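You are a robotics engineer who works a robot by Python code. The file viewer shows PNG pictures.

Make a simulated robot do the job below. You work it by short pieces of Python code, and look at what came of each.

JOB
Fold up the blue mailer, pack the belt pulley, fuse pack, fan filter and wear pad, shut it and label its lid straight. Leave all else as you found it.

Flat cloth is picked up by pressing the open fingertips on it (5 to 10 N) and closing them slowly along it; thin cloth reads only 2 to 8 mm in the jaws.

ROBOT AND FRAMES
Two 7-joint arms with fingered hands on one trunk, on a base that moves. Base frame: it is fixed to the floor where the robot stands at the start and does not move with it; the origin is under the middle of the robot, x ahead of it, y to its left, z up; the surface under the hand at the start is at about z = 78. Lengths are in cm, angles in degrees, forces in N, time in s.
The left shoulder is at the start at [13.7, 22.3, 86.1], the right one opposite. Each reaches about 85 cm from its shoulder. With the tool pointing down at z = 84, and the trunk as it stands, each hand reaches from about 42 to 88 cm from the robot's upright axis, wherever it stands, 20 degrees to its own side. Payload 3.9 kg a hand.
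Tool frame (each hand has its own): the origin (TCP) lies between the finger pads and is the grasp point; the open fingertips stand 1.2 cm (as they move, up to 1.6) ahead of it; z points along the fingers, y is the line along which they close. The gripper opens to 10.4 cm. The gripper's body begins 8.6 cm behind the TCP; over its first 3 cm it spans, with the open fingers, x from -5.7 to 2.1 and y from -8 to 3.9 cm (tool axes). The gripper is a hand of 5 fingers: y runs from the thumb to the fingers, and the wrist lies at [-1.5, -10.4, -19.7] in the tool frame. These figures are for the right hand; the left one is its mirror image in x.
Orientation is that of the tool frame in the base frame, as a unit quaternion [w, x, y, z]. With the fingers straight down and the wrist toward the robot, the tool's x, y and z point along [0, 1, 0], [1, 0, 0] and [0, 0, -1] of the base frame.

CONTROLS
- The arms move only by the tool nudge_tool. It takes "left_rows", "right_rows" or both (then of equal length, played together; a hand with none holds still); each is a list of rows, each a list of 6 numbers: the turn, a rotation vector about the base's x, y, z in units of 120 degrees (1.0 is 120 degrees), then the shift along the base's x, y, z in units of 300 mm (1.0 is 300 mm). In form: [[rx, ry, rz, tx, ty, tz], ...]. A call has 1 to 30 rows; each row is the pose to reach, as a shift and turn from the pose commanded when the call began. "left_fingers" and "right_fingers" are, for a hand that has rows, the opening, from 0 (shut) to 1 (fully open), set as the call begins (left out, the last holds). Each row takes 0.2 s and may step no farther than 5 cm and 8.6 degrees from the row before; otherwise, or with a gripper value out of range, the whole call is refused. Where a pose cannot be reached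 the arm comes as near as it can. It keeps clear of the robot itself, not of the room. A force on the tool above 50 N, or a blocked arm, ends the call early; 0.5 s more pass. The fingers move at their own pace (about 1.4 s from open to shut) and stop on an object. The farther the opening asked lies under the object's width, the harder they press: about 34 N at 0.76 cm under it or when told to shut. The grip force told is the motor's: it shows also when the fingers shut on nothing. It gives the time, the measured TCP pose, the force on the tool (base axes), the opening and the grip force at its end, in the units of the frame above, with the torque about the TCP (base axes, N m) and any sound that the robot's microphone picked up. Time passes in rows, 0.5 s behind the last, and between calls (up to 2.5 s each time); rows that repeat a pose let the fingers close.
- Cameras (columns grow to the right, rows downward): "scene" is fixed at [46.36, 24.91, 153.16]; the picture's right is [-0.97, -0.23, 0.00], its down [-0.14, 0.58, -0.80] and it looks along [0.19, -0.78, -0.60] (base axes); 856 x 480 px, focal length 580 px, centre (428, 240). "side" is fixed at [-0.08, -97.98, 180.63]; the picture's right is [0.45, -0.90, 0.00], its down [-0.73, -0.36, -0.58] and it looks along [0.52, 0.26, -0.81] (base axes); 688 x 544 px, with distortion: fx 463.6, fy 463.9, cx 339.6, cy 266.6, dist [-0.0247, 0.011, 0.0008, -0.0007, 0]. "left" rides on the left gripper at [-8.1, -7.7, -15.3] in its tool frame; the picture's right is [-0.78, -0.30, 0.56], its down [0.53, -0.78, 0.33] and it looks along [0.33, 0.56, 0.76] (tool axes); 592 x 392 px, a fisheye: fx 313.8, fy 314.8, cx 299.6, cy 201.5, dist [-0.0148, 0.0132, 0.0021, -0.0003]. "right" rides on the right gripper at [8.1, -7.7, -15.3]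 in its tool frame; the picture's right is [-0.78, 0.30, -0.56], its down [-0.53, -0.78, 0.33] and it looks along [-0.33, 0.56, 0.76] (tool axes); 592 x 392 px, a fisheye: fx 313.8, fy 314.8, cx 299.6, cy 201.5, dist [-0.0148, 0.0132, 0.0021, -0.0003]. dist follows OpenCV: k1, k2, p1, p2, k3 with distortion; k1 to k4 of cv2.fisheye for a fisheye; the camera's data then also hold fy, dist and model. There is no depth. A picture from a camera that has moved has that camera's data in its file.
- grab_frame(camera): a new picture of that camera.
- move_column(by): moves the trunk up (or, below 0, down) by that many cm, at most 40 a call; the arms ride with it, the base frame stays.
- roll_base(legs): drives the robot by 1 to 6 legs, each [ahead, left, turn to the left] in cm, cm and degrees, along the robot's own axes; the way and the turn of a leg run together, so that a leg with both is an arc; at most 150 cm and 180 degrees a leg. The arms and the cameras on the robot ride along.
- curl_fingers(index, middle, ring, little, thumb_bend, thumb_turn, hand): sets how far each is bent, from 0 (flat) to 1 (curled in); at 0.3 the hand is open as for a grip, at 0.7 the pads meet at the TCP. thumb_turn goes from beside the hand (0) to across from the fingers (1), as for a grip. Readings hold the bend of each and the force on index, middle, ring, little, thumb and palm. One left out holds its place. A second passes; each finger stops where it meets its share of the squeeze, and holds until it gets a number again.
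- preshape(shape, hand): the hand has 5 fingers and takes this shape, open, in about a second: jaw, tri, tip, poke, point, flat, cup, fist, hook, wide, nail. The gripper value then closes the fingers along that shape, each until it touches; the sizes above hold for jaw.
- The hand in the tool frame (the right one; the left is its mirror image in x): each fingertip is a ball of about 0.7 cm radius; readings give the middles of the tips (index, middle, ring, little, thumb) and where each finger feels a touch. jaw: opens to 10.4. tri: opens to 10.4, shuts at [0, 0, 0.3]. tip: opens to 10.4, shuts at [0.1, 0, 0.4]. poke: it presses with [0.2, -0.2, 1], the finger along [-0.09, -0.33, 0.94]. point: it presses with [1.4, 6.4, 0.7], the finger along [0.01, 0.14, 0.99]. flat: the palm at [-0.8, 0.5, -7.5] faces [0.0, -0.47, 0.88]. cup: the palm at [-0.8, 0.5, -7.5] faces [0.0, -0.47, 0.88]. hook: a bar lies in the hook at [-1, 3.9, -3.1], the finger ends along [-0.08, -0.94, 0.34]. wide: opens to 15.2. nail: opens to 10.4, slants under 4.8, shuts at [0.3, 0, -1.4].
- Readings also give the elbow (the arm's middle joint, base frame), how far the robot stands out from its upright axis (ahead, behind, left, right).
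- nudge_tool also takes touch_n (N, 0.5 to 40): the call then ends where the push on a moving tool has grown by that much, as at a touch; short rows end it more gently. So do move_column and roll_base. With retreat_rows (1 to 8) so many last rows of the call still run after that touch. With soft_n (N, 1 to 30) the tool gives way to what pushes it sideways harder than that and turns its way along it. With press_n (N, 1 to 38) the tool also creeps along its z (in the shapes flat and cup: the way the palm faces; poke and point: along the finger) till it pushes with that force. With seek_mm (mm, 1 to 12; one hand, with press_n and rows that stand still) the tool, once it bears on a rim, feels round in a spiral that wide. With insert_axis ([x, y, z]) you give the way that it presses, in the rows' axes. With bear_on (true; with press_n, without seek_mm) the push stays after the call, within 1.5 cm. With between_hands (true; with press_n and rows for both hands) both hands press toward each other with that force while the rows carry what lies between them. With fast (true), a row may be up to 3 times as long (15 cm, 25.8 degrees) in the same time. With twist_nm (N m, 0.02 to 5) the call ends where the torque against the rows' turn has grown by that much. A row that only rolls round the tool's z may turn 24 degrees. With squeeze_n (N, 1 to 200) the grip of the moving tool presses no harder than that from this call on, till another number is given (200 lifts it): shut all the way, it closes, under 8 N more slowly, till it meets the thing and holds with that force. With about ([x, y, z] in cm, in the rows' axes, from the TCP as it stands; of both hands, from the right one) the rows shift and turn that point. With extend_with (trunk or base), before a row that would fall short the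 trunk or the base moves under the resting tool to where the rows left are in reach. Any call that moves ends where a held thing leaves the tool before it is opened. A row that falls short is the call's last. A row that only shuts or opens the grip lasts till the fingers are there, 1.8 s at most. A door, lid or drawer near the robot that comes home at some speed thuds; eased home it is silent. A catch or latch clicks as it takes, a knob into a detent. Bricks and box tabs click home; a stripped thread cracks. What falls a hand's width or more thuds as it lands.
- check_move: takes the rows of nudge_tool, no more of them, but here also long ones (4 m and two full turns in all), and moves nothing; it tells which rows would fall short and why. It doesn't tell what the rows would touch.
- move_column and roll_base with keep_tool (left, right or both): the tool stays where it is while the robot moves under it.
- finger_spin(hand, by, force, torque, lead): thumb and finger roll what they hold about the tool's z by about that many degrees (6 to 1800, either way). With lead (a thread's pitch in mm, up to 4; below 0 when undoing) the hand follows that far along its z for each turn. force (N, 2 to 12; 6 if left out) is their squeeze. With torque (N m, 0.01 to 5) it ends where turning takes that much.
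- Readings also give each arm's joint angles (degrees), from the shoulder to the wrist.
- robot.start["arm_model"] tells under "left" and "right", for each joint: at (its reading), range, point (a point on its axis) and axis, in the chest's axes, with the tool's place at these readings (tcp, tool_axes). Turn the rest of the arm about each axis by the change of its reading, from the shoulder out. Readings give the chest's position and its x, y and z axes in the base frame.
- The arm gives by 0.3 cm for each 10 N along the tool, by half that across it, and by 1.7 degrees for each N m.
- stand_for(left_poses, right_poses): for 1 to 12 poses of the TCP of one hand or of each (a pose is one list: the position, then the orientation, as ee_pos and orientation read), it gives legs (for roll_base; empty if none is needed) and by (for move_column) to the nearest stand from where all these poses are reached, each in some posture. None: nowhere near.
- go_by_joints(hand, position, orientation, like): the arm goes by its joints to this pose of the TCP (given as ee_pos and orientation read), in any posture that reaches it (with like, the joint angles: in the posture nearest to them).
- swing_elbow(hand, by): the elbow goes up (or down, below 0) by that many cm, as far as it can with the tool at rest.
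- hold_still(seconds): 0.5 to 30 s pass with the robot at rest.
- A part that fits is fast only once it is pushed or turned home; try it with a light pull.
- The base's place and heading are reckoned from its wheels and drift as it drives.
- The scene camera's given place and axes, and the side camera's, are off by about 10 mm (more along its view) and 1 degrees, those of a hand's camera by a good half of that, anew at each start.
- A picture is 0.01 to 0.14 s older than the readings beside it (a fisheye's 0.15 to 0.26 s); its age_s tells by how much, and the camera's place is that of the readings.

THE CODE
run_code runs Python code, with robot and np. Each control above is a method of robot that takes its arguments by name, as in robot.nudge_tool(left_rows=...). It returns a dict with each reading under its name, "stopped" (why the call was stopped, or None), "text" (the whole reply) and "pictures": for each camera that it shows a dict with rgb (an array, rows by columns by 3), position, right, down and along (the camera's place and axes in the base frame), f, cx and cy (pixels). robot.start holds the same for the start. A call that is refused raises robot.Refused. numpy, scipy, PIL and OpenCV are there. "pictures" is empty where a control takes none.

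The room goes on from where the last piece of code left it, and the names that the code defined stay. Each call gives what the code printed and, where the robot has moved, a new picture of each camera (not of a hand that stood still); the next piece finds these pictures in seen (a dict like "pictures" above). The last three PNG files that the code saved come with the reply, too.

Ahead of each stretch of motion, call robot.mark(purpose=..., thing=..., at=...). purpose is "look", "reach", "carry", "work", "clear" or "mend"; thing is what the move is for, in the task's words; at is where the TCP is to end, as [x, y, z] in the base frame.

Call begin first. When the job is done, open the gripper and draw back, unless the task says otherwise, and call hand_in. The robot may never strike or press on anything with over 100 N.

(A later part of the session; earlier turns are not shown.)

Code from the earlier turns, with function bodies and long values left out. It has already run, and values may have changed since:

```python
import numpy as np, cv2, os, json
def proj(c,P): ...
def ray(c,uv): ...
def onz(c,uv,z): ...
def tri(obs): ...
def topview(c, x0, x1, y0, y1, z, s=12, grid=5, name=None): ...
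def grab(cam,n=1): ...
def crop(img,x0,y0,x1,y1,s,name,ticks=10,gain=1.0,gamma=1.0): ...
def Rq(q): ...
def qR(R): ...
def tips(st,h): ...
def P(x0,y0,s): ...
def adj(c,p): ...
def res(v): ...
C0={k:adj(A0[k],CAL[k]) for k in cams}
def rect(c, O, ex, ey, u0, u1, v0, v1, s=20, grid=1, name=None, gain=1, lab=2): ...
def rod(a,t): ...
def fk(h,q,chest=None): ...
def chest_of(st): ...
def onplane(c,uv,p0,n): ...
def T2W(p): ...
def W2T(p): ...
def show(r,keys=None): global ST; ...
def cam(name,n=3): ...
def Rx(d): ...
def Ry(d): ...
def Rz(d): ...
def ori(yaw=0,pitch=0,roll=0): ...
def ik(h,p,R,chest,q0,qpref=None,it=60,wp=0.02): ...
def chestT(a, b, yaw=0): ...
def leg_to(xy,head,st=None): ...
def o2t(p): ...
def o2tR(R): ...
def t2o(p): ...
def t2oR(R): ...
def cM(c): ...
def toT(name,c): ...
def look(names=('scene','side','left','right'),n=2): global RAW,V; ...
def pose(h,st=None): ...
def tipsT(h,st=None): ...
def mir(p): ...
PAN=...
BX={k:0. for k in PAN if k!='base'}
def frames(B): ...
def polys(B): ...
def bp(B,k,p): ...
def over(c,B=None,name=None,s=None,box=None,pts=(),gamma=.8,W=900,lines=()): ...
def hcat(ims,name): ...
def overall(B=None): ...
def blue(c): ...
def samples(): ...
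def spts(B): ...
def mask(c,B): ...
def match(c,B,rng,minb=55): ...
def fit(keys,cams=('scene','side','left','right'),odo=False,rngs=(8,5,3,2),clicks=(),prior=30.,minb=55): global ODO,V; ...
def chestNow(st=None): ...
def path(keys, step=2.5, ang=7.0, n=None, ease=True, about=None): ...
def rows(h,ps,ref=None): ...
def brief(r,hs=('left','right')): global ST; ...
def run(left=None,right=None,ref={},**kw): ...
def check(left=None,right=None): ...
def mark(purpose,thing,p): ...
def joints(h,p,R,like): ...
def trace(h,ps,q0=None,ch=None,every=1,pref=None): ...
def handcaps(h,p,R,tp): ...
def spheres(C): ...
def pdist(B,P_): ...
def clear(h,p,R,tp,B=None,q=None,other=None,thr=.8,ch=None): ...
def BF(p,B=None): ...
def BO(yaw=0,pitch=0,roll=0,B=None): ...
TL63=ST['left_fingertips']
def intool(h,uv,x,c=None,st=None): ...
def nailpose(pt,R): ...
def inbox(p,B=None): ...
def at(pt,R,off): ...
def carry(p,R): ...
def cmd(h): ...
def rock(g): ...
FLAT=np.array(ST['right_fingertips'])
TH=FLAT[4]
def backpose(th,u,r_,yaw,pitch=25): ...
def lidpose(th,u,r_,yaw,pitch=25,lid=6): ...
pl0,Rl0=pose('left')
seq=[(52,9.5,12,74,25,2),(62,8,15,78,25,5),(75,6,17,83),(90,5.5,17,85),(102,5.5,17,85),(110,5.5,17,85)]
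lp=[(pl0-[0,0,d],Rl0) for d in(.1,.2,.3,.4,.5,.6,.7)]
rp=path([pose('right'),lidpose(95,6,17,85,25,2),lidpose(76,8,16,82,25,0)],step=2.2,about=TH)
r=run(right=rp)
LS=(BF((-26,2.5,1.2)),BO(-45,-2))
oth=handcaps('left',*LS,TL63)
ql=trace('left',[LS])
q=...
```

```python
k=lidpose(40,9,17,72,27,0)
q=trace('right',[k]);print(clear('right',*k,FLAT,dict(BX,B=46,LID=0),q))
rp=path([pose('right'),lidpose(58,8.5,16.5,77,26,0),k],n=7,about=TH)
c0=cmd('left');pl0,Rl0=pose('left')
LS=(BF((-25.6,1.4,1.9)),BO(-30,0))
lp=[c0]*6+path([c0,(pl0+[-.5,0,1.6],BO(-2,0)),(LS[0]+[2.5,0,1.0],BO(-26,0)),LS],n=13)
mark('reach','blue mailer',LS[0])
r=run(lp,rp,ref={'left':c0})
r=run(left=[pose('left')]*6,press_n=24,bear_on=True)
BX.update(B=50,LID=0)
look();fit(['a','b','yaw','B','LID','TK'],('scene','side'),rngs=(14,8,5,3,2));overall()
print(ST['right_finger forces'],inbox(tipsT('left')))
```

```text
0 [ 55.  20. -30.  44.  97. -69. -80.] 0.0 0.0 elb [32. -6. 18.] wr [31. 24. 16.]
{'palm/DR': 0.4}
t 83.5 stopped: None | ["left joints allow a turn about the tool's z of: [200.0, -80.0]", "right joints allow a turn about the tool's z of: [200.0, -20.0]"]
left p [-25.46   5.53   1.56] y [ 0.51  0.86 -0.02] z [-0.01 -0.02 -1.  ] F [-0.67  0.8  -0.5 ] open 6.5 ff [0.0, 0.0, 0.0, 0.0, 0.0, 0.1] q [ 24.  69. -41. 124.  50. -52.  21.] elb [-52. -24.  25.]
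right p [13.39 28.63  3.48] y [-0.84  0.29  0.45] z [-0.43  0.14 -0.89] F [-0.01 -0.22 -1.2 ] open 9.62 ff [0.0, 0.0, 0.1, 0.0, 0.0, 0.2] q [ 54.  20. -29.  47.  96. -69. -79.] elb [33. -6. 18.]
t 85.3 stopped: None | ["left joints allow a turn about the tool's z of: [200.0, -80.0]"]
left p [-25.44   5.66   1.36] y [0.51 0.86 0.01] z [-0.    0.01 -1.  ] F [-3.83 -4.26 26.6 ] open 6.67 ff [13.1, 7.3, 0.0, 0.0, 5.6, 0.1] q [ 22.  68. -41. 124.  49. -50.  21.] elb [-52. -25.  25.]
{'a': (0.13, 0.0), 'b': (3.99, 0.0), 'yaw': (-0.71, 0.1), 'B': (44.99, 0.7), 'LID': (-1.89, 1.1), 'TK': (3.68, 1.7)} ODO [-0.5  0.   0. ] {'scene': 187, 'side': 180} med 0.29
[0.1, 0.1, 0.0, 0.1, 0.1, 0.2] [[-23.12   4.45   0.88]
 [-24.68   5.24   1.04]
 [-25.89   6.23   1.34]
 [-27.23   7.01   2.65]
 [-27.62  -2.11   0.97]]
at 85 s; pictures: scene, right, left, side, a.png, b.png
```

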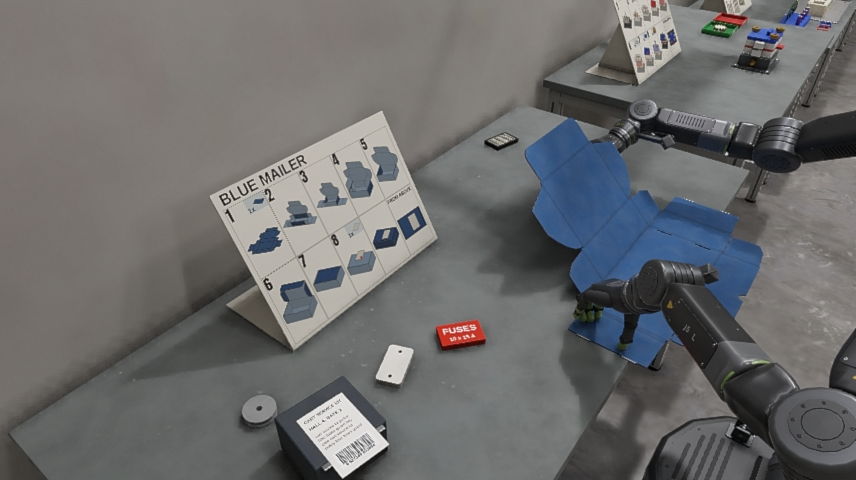

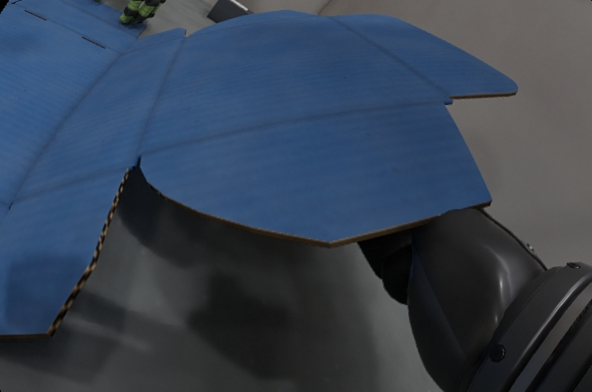

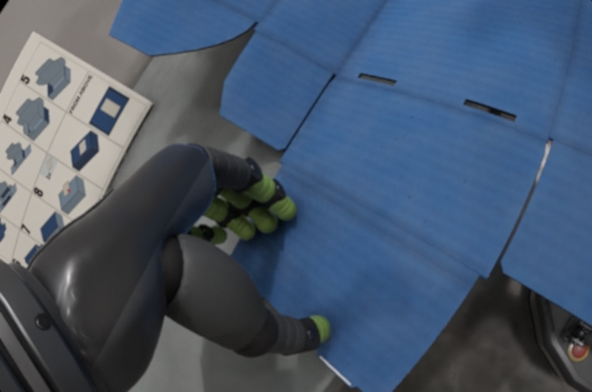

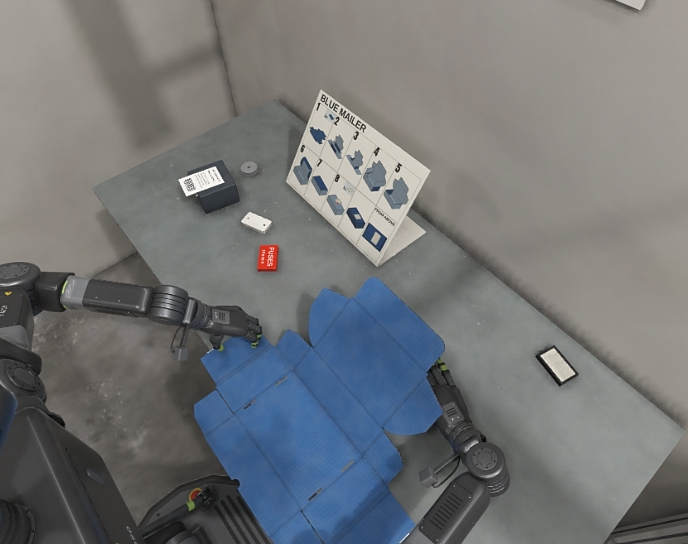

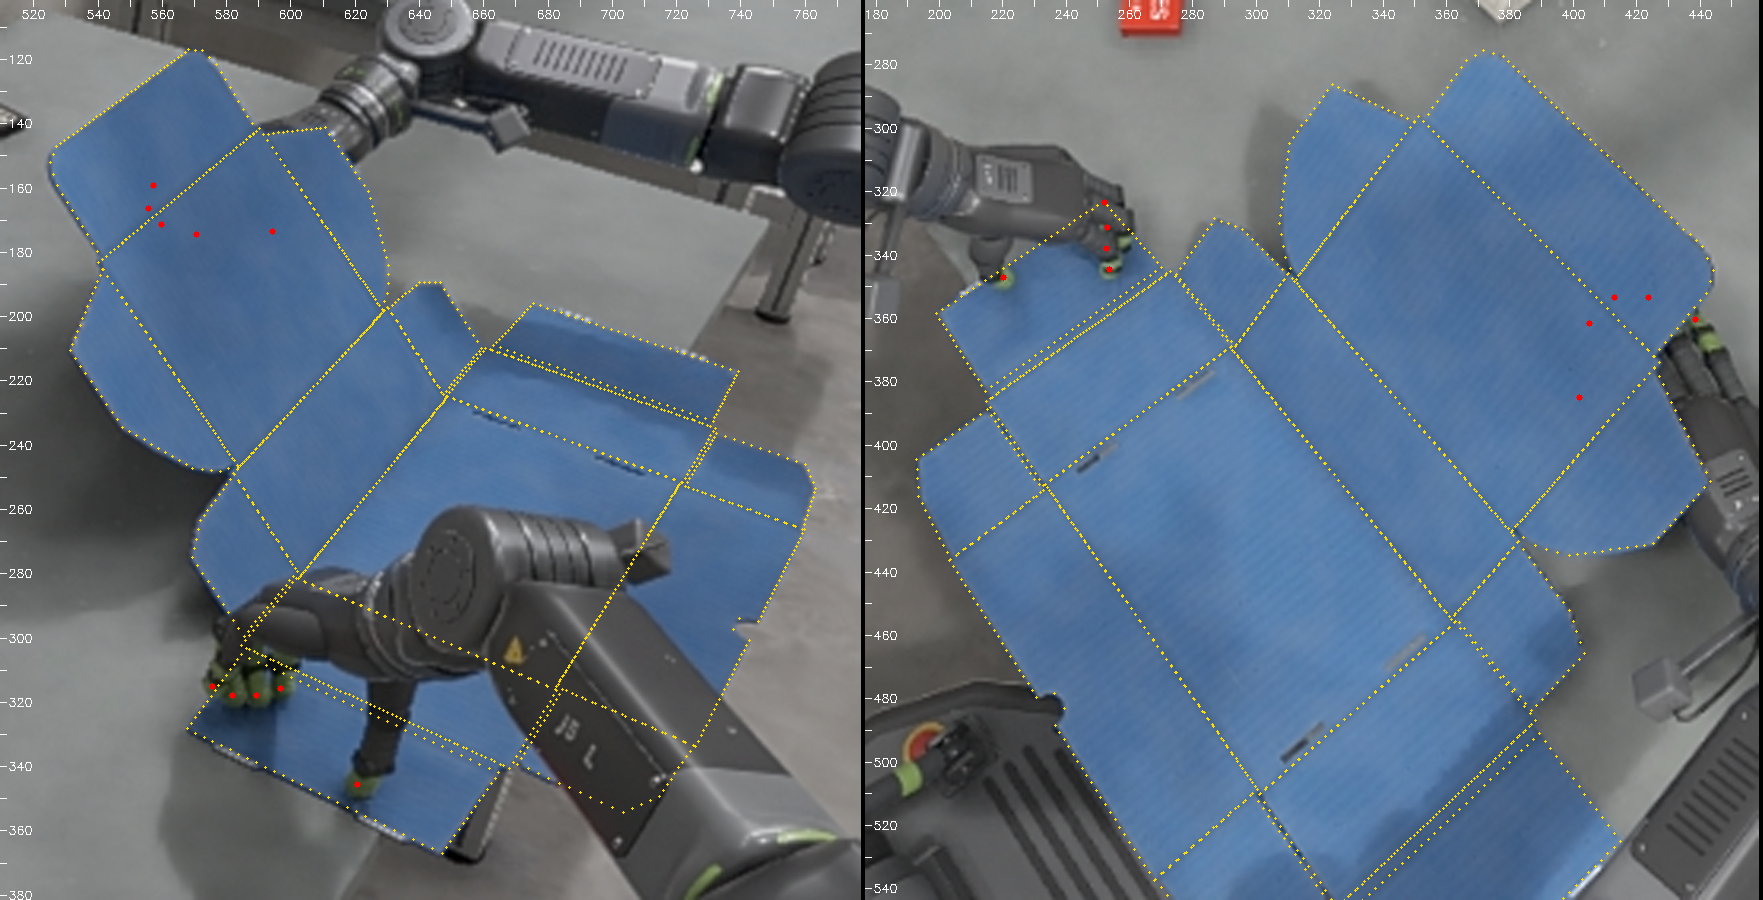

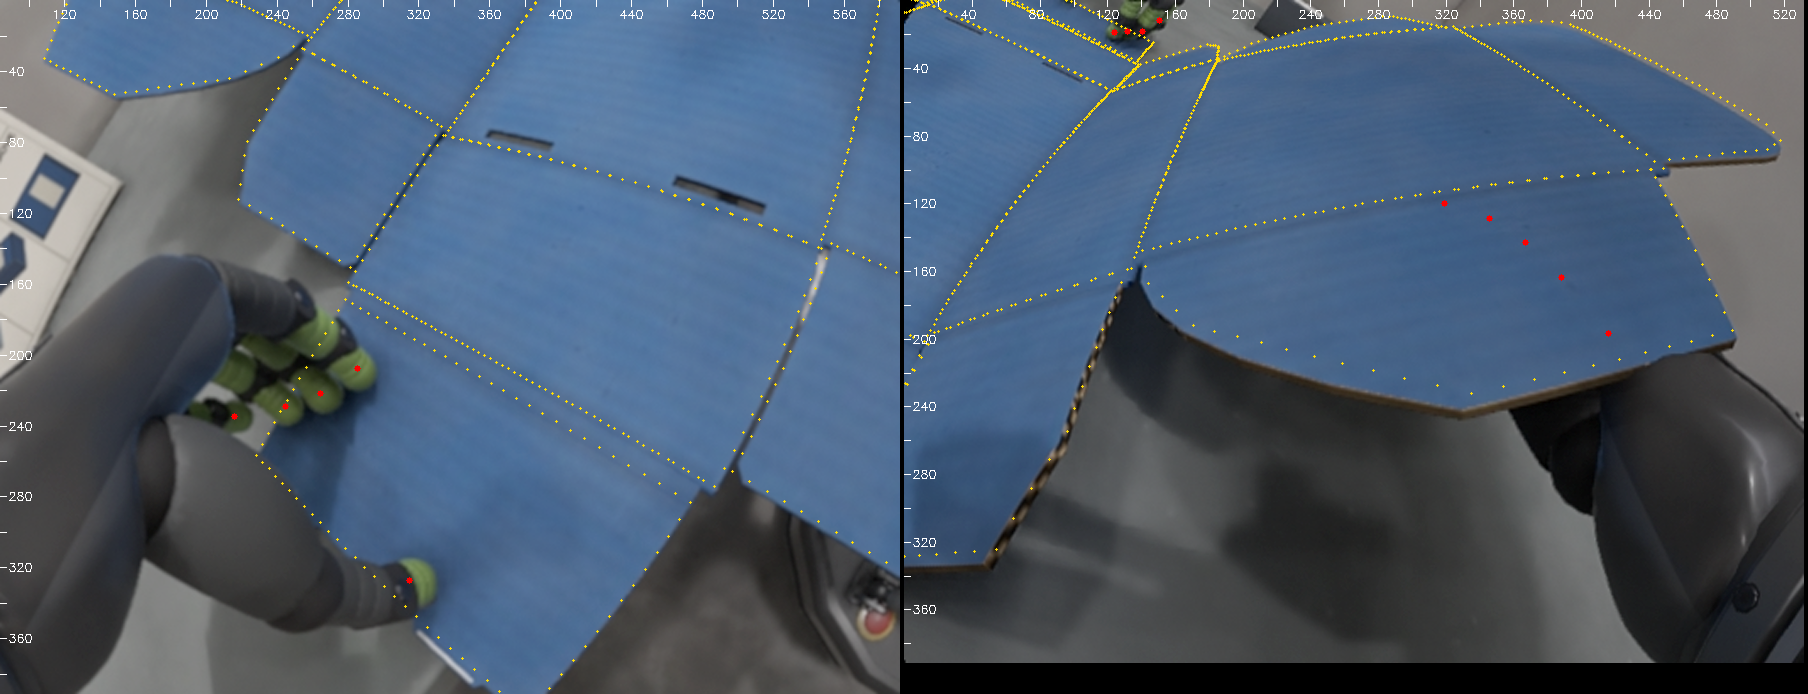

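```python
BX.update(TK=0,LID=0)
seq=[(58,8,17,77,26,2),(76,6.5,17,83,25,3),(95,5.5,17,85,25,4),(115,5.5,17,85,25,4),(133,5.5,17,85,25,4),(150,5.5,17,85,25,4)]
rp=path([pose('right')]+[lidpose(*a_) for a_ in seq],step=2.2,about=TH)
mark('work','back wall of the blue mailer',rp[-1][0])
r=run(right=rp+[rp[-1]]*3);print(r['right_moment'],r['right_touches'] if 'right_touches' in r else [k for k in r if 'touch' in k])
BX.update(B=150,LID=4)
look();fit(['a','b','yaw','B','LID','TK'],('scene','side'),rngs=(14,8,5,3,2));overall()
```

```text
t 89.8 stopped: None | ["right joints allow a turn about the tool's z of: [140.0, -170.0]"]
right p [9.06 1.14 2.16] y [-0.9   0.09  0.42] z [-0.42  0.04 -0.91] F [-1.05  1.94  1.9 ] open 9.62 ff [0.1, 0.1, 0.0, 0.0, 2.3, 0.1] q [ 16.  43. -30. 112.  94. -58. -60.] elb [ 44. -24.  13.]
[0.12, 0.13, -0.07] ['left_touch', 'right_touch']
{'a': (0.12, 0.0), 'b': (4.02, 0.0), 'yaw': (-0.85, 0.1), 'B': (137.89, 0.6), 'LID': (24.89, 0.9), 'TK': (-0.87, 1.5)} ODO [-0.5  0.   0. ] {'scene': 177, 'side': 174} med 0.19
at 90 s; pictures: scene, right, side, a.png, b.png
```

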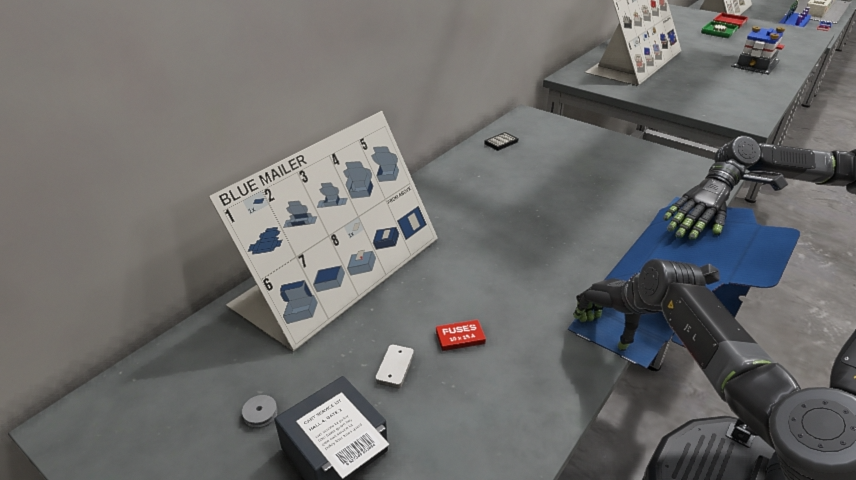

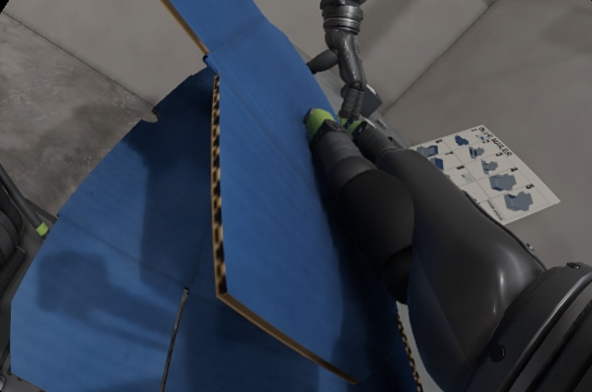

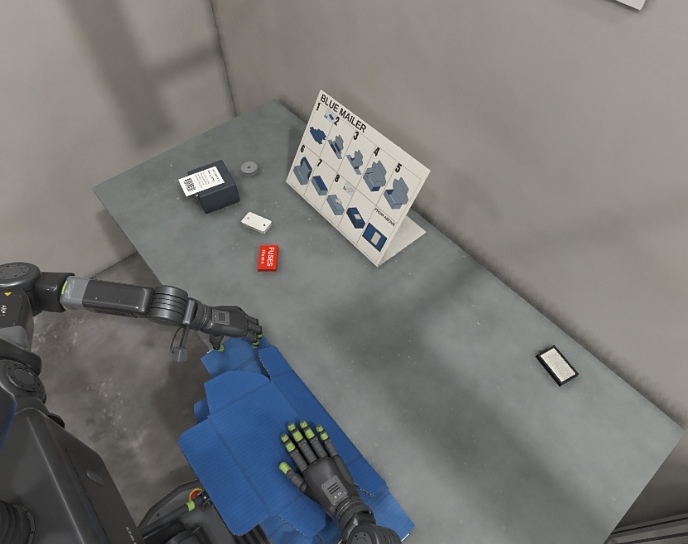

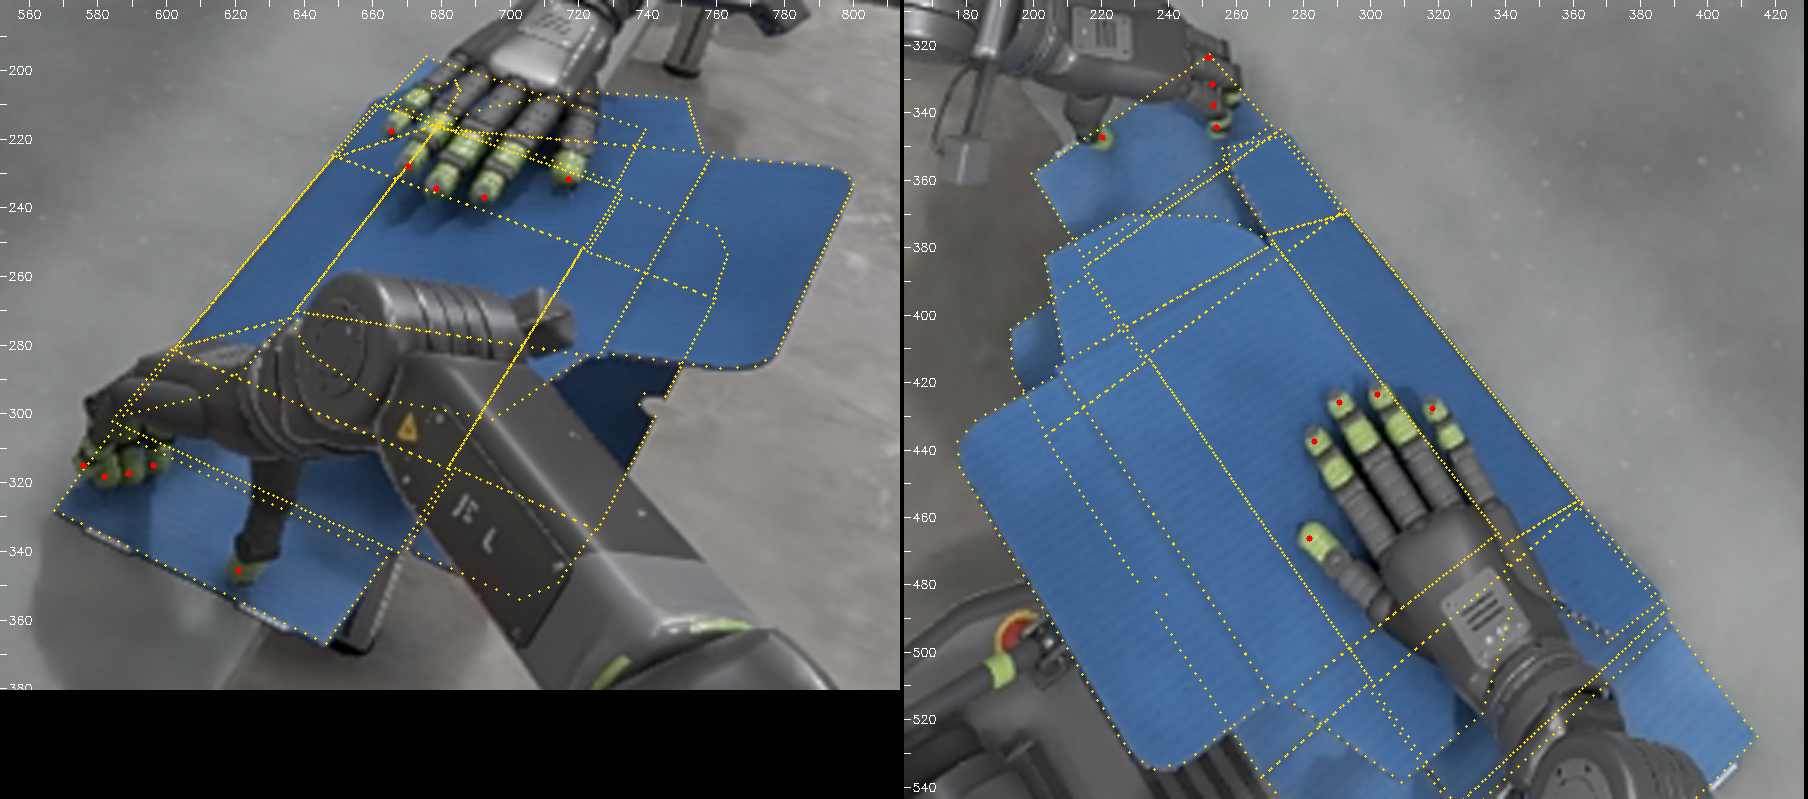

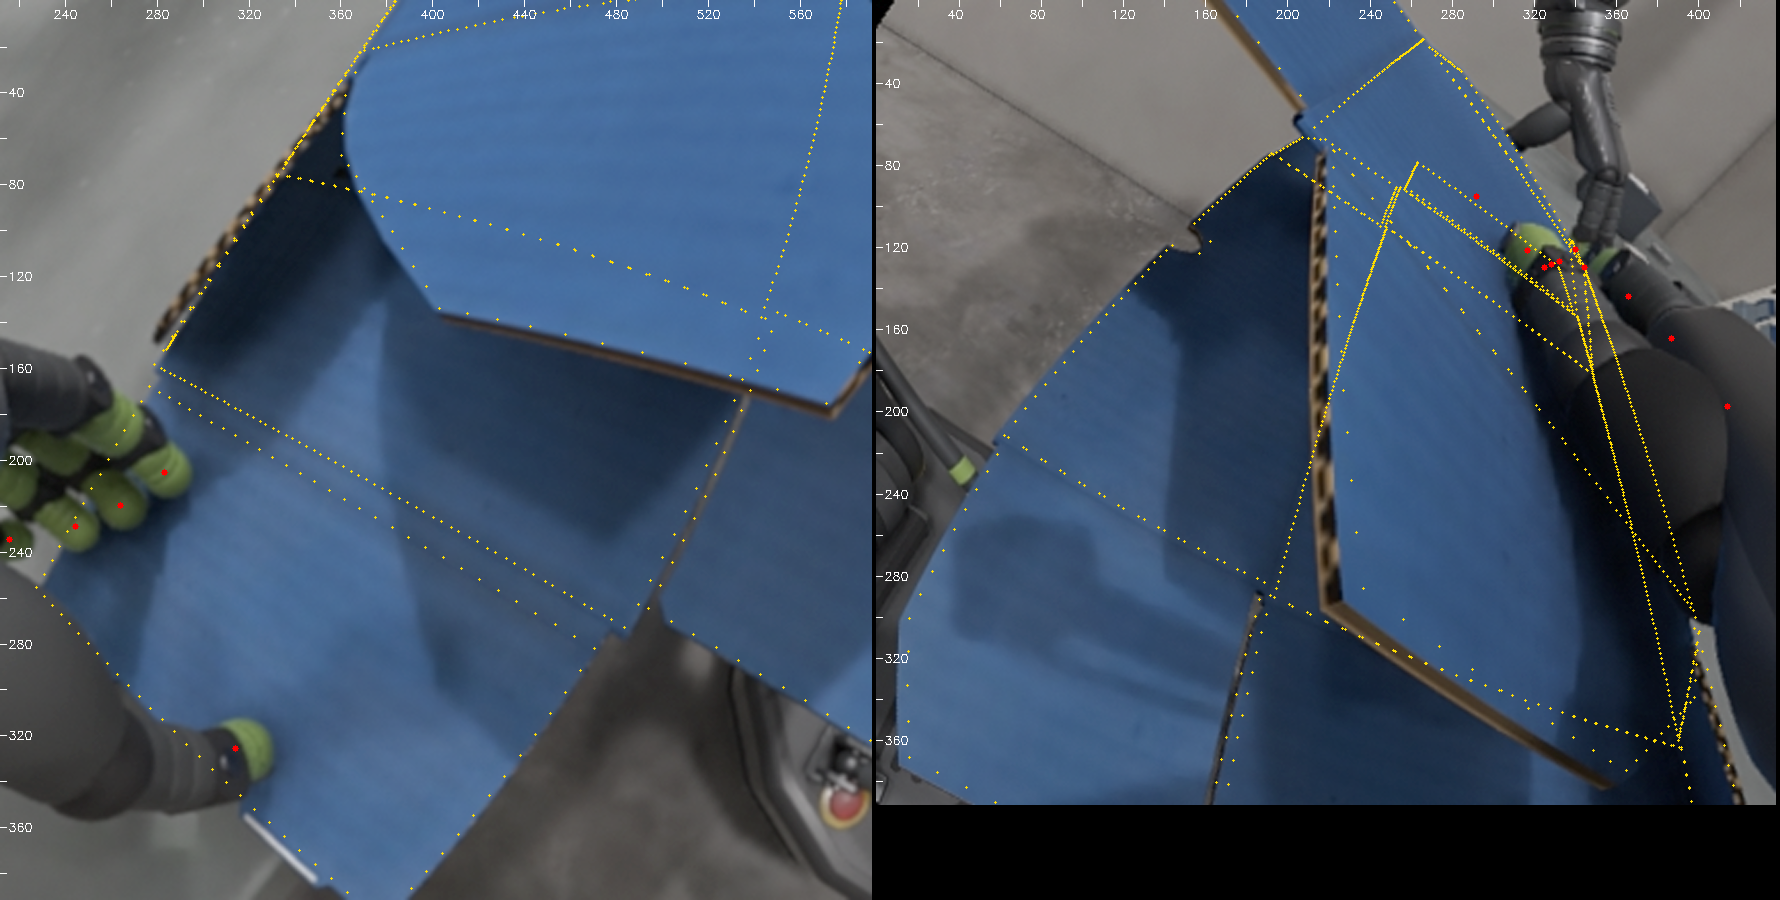

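```python
print(ST['right_touch'],ST['left_touch'])
seq=[(130,5.5,17,85,25,6),(105,6,17,85,25,6),(80,7.5,17,83,25,4),(62,9,17,79,26,2)]
rp=path([pose('right')]+[lidpose(*a_) for a_ in seq],step=2.8,about=TH)
mark('clear','back wall of the blue mailer',rp[-1][0])
r=run(right=rp+[rp[-1]]*2)
BX.update(B=65,LID=8)
look();fit(['a','b','yaw','B','LID'],('scene','side'),rngs=(20,14,8,5,3,2));overall()
```

```text
[None, None, None, None, [4.46, 5.6, -4.13]] [None, [0.79, 4.02, 1.25], None, None, [-0.45, -4.46, 1.03]]
t 93.6 stopped: None | ["right joints allow a turn about the tool's z of: [230.0, -50.0]"]
right p [13.28 24.21  7.93] y [-0.88  0.18  0.43] z [-0.42  0.09 -0.9 ] F [0.2 0.3 0.2] open 9.62 ff [0.0, 0.0, 0.1, 0.0, 0.1, 0.1] q [ 52.  26. -31.  63.  98. -74. -71.] elb [36. -8. 18.]
{'a': (0.12, 0.0), 'b': (3.94, 0.0), 'yaw': (-0.88, 0.1), 'B': (62.8, 0.5), 'LID': (9.36, 0.7)} ODO [-0.5  0.   0. ] {'scene': 205, 'side': 176} med 0.3
at 94 s; pictures: scene, right, side, a.png, b.png
```

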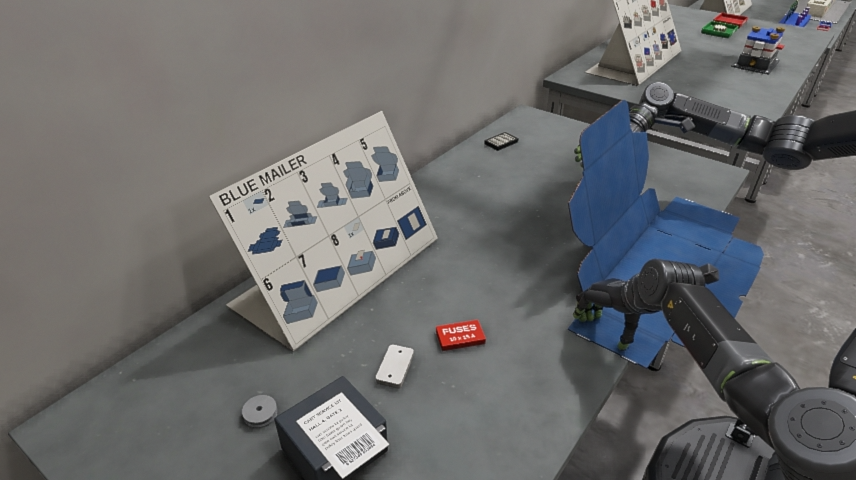

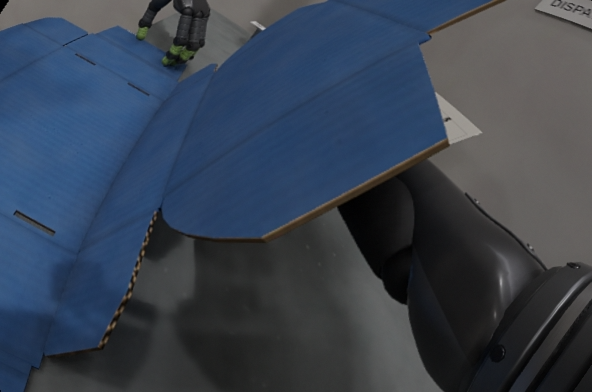

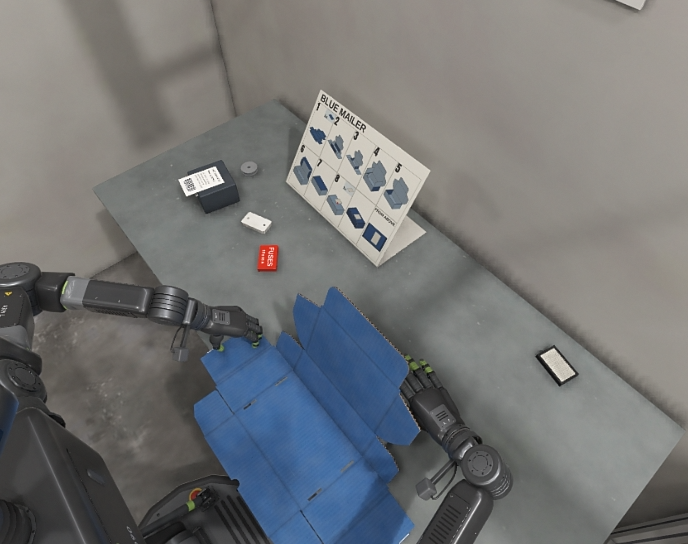

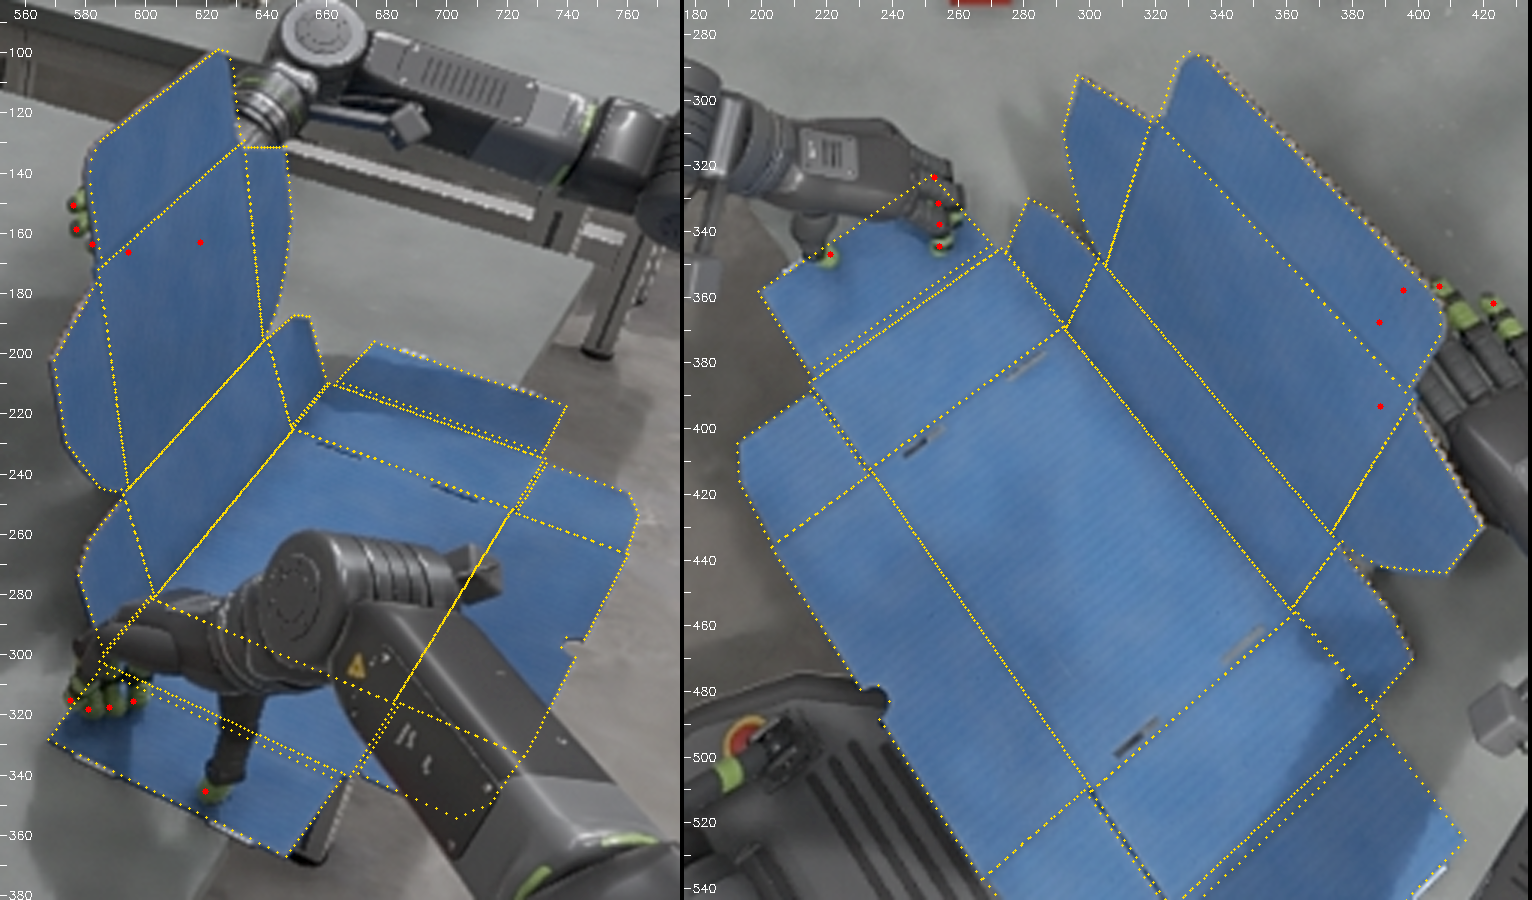

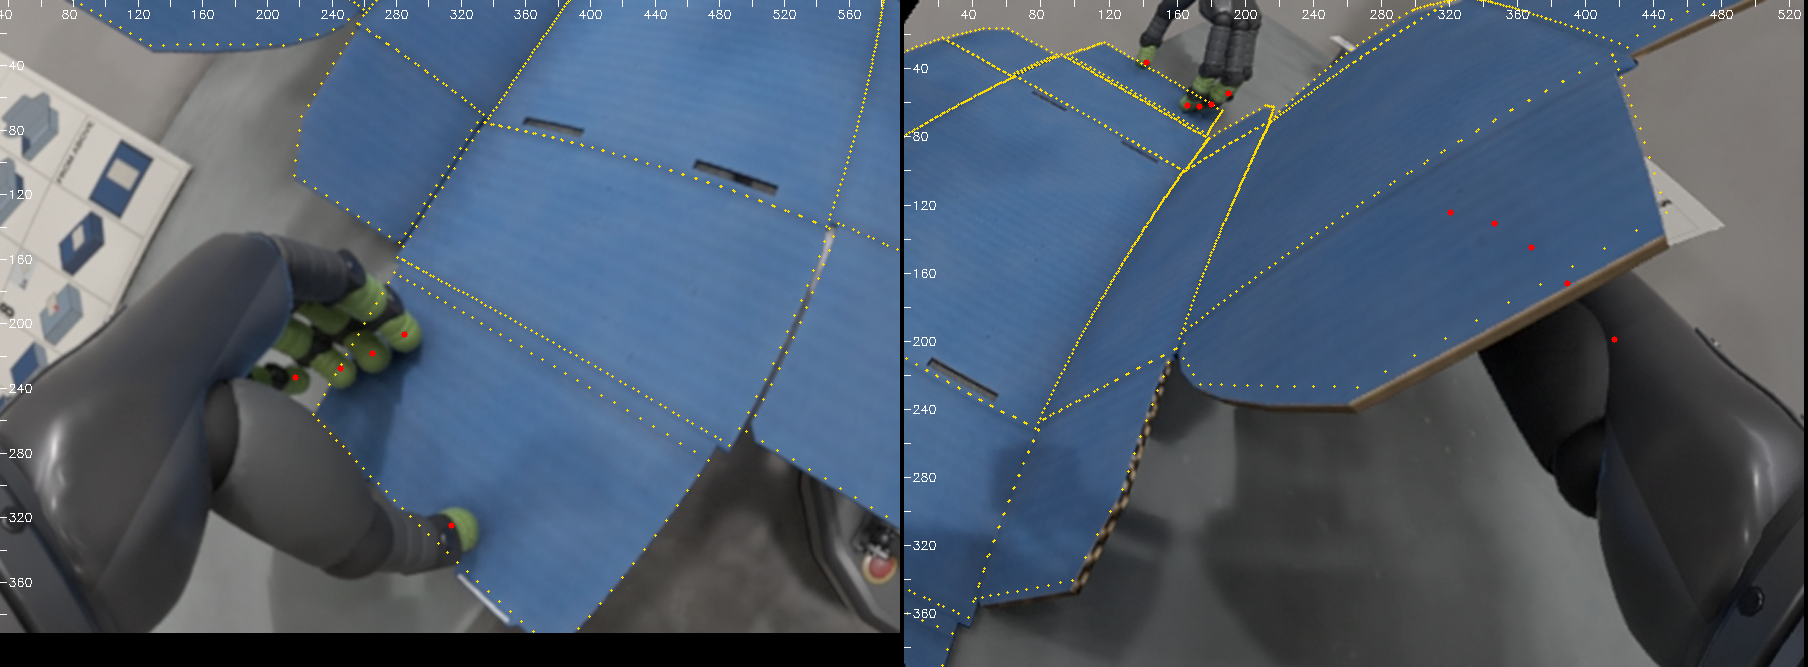

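```python
def pushpose(h,B,k,pt,R,ctrl,tp,side=-1,gap=0.):
    # control tip over point pt of panel k, moved in along the normal till the hand just touches that panel
    Rk,tk=frames(B)[k];n=Rk[:,2]*side;base=bp(B,k,pt)-R@np.asarray(ctrl,float)
    N,P_,r_=spheres(handcaps(h,base,R,tp));pl=np.array(PAN[k][3],np.float32);L=(P_-tk)@Rk
    d=np.array([max(0,-cv2.pointPolygonTest(pl,(float(x),float(y)),True)) for x,y in L[:,:2]]);m=d<r_
    off=np.max(np.sqrt(r_[m]**2-d[m]**2)-side*L[m,2])+(0.2 if side<0 else 0)+gap
    return base+n*off,R
def survey(h,items,tp,oth=None,thr=.6,q=None,skip=()):
    q=ST[h+'_joint angles'] if q is None else q
    for lab,(p,R),B in items:
        q,e,er,pts=ik(h,p,R,chestNow(),q,it=25)
        print(lab,q.round(),round(e,1),'elb',pts[3].round(),'wr',pts[5].round(),{k:v for k,v in clear(h,p,R,tp,B,q,oth,thr).items() if k.split('/')[1] not in skip})
    return q
RT=FLAT[2]
LH=(BF((-6,2.6,1.8)),BO(-65,-0.3));oth=handcaps('left',*LH,TL63)
survey('left',[('hold',LH,dict(BX,F=f)) for f in(0,90,125)],TL63,thr=1.5,skip=('base','table'))
it=[]
for th,u,r_,yw,pt in[(0,5,5.2,58,38),(20,5,5.4,58,36),(45,5,5.7,56,32),(70,5,6,55,28),(95,5,6.2,55,22),(125,5.5,6.2,55,15)]:
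    B=dict(BX,F=th);it.append((th,pushpose('right',B,'F',(u,-8-r_),BO(yw,pt),RT,FLAT),B))
pre=[('out',at((24,21,12),ori(78,25),TH),BX),('side',at((26,-2,9),ori(70,28),TH),BX),('front',at(BF((12,-18,3)),ori(60,36),RT),BX),('down',at(BF((8,-17.3,-2.6)),ori(58,38),RT),BX),('under',(it[0][1][0]-[0,0,.8],it[0][1][1]),BX)]
survey('right',pre+it,FLAT,oth)
print([(p+R@RT).round(1) for _,(p,R),_ in it])
```

```text
hold [ 43.  37. -56. 113.  58. -66.  -6.] 0.0 elb [-41. -12.  16.] wr [-16.   4.  22.] {'f3/B': 0.4, 'f2/B': 1.1}
hold [ 43.  37. -57. 113.  58. -65.  -6.] 0.0 elb [-41. -12.  16.] wr [-16.   4.  22.] {'f3/B': 0.4, 'f2/B': 1.1}
hold [ 44.  37. -57. 113.  58. -65.  -6.] 0.0 elb [-41. -12.  17.] wr [-16.   4.  22.] {'f3/B': 0.4, 'f2/B': 1.1}
out [ 58.  32. -29.  36. 103. -88. -92.] 0.0 elb [39. -7. 22.] wr [46. 22. 19.] {}
side [-11.  56.   4. 100. 120. -65. -84.] 0.0 elb [ 49. -34.  18.] wr [48. -4. 15.] {}
front [ -55.   20.   12.  123.  108.  -56. -107.] 0.0 elb [ 33. -56.  19.] wr [ 34. -29.   5.] {}
down [ -47.   12.    5.  112.  104.  -56. -114.] 0.0 elb [ 29. -55.  15.] wr [ 29. -29.  -1.] {}
under [ -42.   11.   -0.  113.   97.  -50. -106.] 0.0 elb [ 28. -53.  12.] wr [ 26. -25.  -1.] {}
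0 [ -42.   12.   -0.  115.   97.  -50. -105.] 0.0 elb [ 28. -53.  13.] wr [ 26. -25.  -0.] {'f3/F': 0.2, 'f2/F': 0.5, 'f1/F': 0.4}
20 [-45.  14.  -1. 122.  92. -47. -98.] 0.0 elb [ 30. -54.  14.] wr [ 26. -25.   3.] {'f3/F': 0.2, 'f2/F': 0.3}
45 [-47.  17.  -2. 131.  81. -42. -83.] 0.0 elb [ 31. -54.  15.] wr [ 26. -26.   7.] {'f3/F': 0.2, 'f2/F': 0.4}
70 [-45.  19.  -2. 138.  67. -44. -66.] 0.0 elb [ 32. -53.  15.] wr [ 25. -24.  11.] {'f3/F': 0.2, 'f2/F': 0.5}
95 [-38.  19.  -2. 143.  53. -55. -49.] 0.0 elb [ 32. -50.  12.] wr [ 24. -21.  15.] {'f3/F': 0.2, 'f2/F': 0.5}
125 [-26.  20.  -4. 143.  46. -67. -36.] 0.0 elb [ 33. -45.   9.] wr [ 24. -17.  17.] {'f3/F': 0.2, 'f2/F': 0.2}
[array([ 4.9, -9.3, -1.2]), array([ 4.9, -9.6,  1.1]), array([ 4.9, -9. ,  3.4]), array([ 4.9, -7.4,  5.4]), array([ 5. , -4.9,  6.4]), array([ 5.5, -1.4,  5.8])]
at 94 s; pictures: none, as the robot has not moved
```

```python
LH=(BF((-6,1.7,1.7)),BO(-65,-0.3));oth=handcaps('left',*LH,TL63)
survey('left',[('hold',LH,dict(BX,F=125))],TL63,thr=1.5,skip=('base','table'))
FW=[]
for th,u,r_,yw,pt in[(0,4,5.0,70,38),(20,4,5.3,70,36),(45,4,5.6,69,32),(70,4,6,68,28),(95,4,6.1,67,24),(110,4.3,6.1,66,22),(125,4.5,6.1,65,20)]:
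    B=dict(BX,F=th);FW.append((th,pushpose('right',B,'F',(u,-8-r_),BO(yw,pt),FLAT[3],FLAT),B))
u0=FW[0][1];LT=FLAT[3]
pre=[('out',at((23,21.5,14),ori(78,25),TH),BX),('side',at((25,8,11),ori(74,27),TH),BX),('front',at(BF((14,-14,5)),ori(70,33),LT),BX),('down',at(BF((9,-17.6,0)),ori(70,37),LT),BX),('down2',at(BF((7,-17.3,-3.0)),ori(70,38),LT),BX),('under',(u0[0]-[0,0,1.2],u0[1]),BX)]
survey('right',pre+FW,FLAT,oth)
rp=path([pose('right')]+[k for _,k,_ in pre],step=3.0,about=LT);print(len(rp))
print([ (i,c) for i,c in enumerate(clear('right',p,R,FLAT,BX,thr=.7) for p,R in rp) if c])
c0=cmd('left');pl0,Rl0=pose('left')
lp=path([c0,(pl0+[.5,0,1.8],BO(-31,0)),(LH[0]+[-2.5,0,1.3],BO(-60,-.3)),LH],n=13)
check(lp+[lp[-1]]*(len(rp)-len(lp)),rp)
```

```text
hold [ 42.  38. -56. 114.  57. -66.  -5.] 0.0 elb [-41. -13.  16.] wr [-16.   3.  21.] {'f3/B': 1.2}
out [ 59.  32. -29.  39. 103. -88. -88.] 0.0 elb [39. -7. 22.] wr [45. 23. 21.] {}
side [ 22.  50. -14.  82. 113. -75. -79.] 0.0 elb [ 47. -23.  17.] wr [47.  8. 17.] {}
front [-47.  39.   7. 126. 108. -50. -95.] 0.0 elb [ 43. -50.  19.] wr [ 35. -22.   9.] {}
down [ -45.   28.   -3.  118.  106.  -51. -108.] 0.0 elb [ 37. -52.  16.] wr [ 30. -26.   2.] {}
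down2 [ -41.   24.   -7.  111.  104.  -52. -112.] 0.0 elb [ 35. -51.  14.] wr [ 28. -26.  -1.] {}
under [ -33.   22.  -12.  111.   98.  -48. -103.] 0.0 elb [ 34. -48.  11.] wr [ 25. -21.  -1.] {}
0 [ -34.   23.  -13.  113.   97.  -47. -101.] 0.0 elb [ 34. -48.  11.] wr [ 25. -21.  -0.] {'f3/F': 0.2, 'f2/F': 0.5, 'f1/F': 0.5, 'palm/F': 0.4}
20 [-36.  27. -13. 120.  93. -43. -93.] 0.0 elb [ 36. -48.  13.] wr [ 25. -22.   3.] {'f3/F': 0.2}
45 [-35.  33. -15. 129.  81. -39. -76.] 0.0 elb [ 39. -47.  14.] wr [ 24. -21.   8.] {'f3/F': 0.2}
70 [-32.  35. -15. 135.  68. -41. -58.] 0.0 elb [ 40. -46.  13.] wr [ 24. -20.  11.] {'f3/F': 0.2}
95 [-26.  34. -15. 137.  59. -48. -46.] 0.0 elb [ 39. -43.  12.] wr [ 23. -18.  14.] {'f3/F': 0.2}
110 [-22.  33. -16. 137.  57. -51. -41.] 0.0 elb [ 39. -42.  11.] wr [ 23. -16.  14.] {'f3/F': 0.2}
125 [-19.  32. -16. 136.  54. -54. -38.] 0.0 elb [ 39. -40.  10.] wr [ 23. -15.  15.] {'f3/F': 0.2}
27
[]
every row is in reach
left fingertips at the last pose, as now bent (base frame): [[23.1, -75.9, 78.1], [24.8, -76.0, 78.1], [26.4, -76.0, 78.5], [27.9, -76.1, 79.7], [23.5, -67.9, 78.5]]
right fingertips at the last pose, as now bent (base frame): [[3.1, -69.1, 75.8], [5.5, -69.9, 76.0], [6.4, -72.1, 75.9], [6.3, -75.4, 75.5], [-2.1, -70.4, 75.1]]
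at 94 s; pictures: scene, side
```

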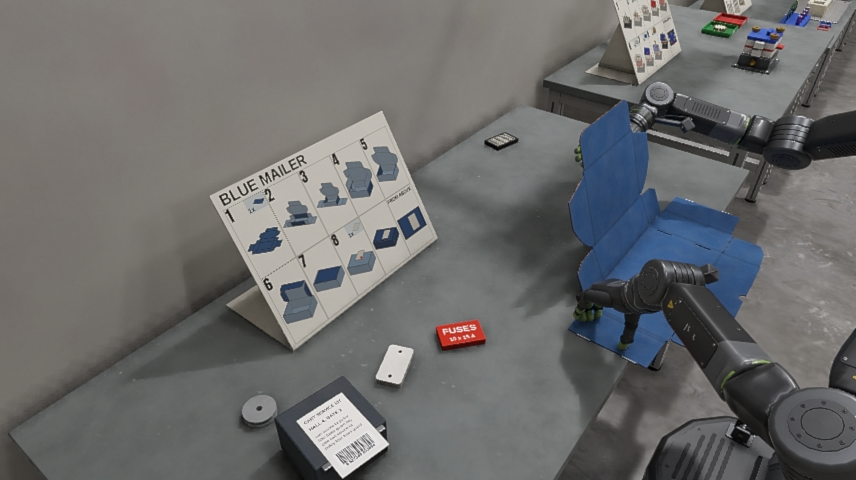

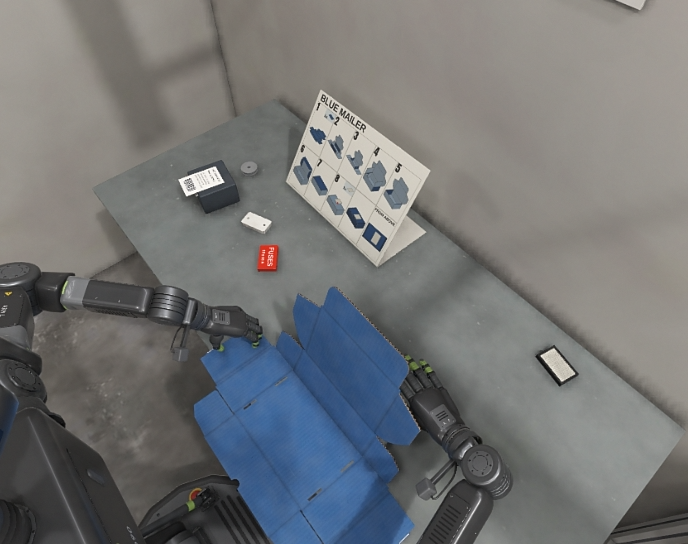

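```python
import re
def cmd(h):
    t=robot.check_move(**{h+'_rows':[[0.,0,0,0,0,0]]})['text']
    m=re.search(h+r' fingertips at the last pose[^:]*: (\[\[.*?\]\])',t);tc=o2t(np.array(json.loads(m.group(1))))
    p,R=pose(h);d=(tc-tipsT(h)).mean(0)
    return (p+(d if np.linalg.norm(d)>.18 else 0),R)
c0=cmd('left');print(c0[0]-pose('left')[0],cmd('right')[0]-pose('right')[0])
lp=path([c0,(pl0+[.3,0,1.6],BO(-31,0)),(LH[0]+[-2.5,0,1.3],BO(-60,-.3)),LH],n=13)
mark('reach','front wall of the blue mailer',rp[-1][0])
r=run(lp,rp,ref={'left':c0})
r=run(left=[pose('left')]*5,press_n=24,bear_on=True)
look();fit(['a','b','yaw','B','LID'],('scene','side'),rngs=(8,5,3,2));overall();print(inbox(tipsT('left')),inbox(tipsT('right')))
```

```text
[-0.19 -0.36 -1.34] [0. 0. 0.]
t 100.2 stopped: None | ["left joints allow a turn about the tool's z of: [180.0, -90.0]", "right joints allow a turn about the tool's z of: [70.0, -220.0]"]
left p [-5.9   5.81  1.75] y [ 0.91  0.41 -0.03] z [-0.03 -0.02 -1.  ] F [-0.54 -0.01 -1.6 ] open 6.49 ff [0.0, 0.1, 0.0, 0.1, 0.1, 0.1] q [ 42.  37. -56. 114.  57. -68.  -5.] elb [-41. -12.  16.]
right p [  5.22 -15.65 -10.19] y [-0.73  0.28  0.62] z [-0.58  0.22 -0.78] F [ 0.13 -0.05  0.4 ] open 9.62 ff [0.1, 0.0, 0.0, 0.0, 0.0, 0.1] q [ -33.   24.  -15.  111.  100.  -45. -104.] elb [ 35. -47.  11.]
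t 101.8 stopped: None | ["left joints allow a turn about the tool's z of: [180.0, -110.0]"]
left p [-5.89  5.99  1.31] y [0.91 0.41 0.  ] z [ 0. -0. -1.] F [-3.   -3.14 26.2 ] open 6.32 ff [14.0, 8.1, 0.1, 0.0, 3.5, 0.0] q [ 41.  38. -56. 114.  57. -65.  -7.] elb [-41. -13.  16.]
{'a': (0.28, 0.0), 'b': (4.01, 0.0), 'yaw': (-1.37, 0.1), 'B': (62.43, 0.5), 'LID': (9.43, 0.6)} ODO [-0.5  0.   0. ] {'scene': 193, 'side': 187} med 0.3
[[-2.52  2.9   0.9 ]
 [-3.27  4.44  0.95]
 [-3.69  6.02  1.25]
 [-4.35  7.43  2.54]
 [-9.94  0.08  0.93]] [[ -0.46 -18.69  -2.31]
 [ -0.64 -16.09  -2.05]
 [  0.87 -14.38  -2.19]
 [  4.02 -13.12  -2.66]
 [  2.85 -22.93  -3.01]]
at 102 s; pictures: scene, right, left, side, a.png, b.png
```

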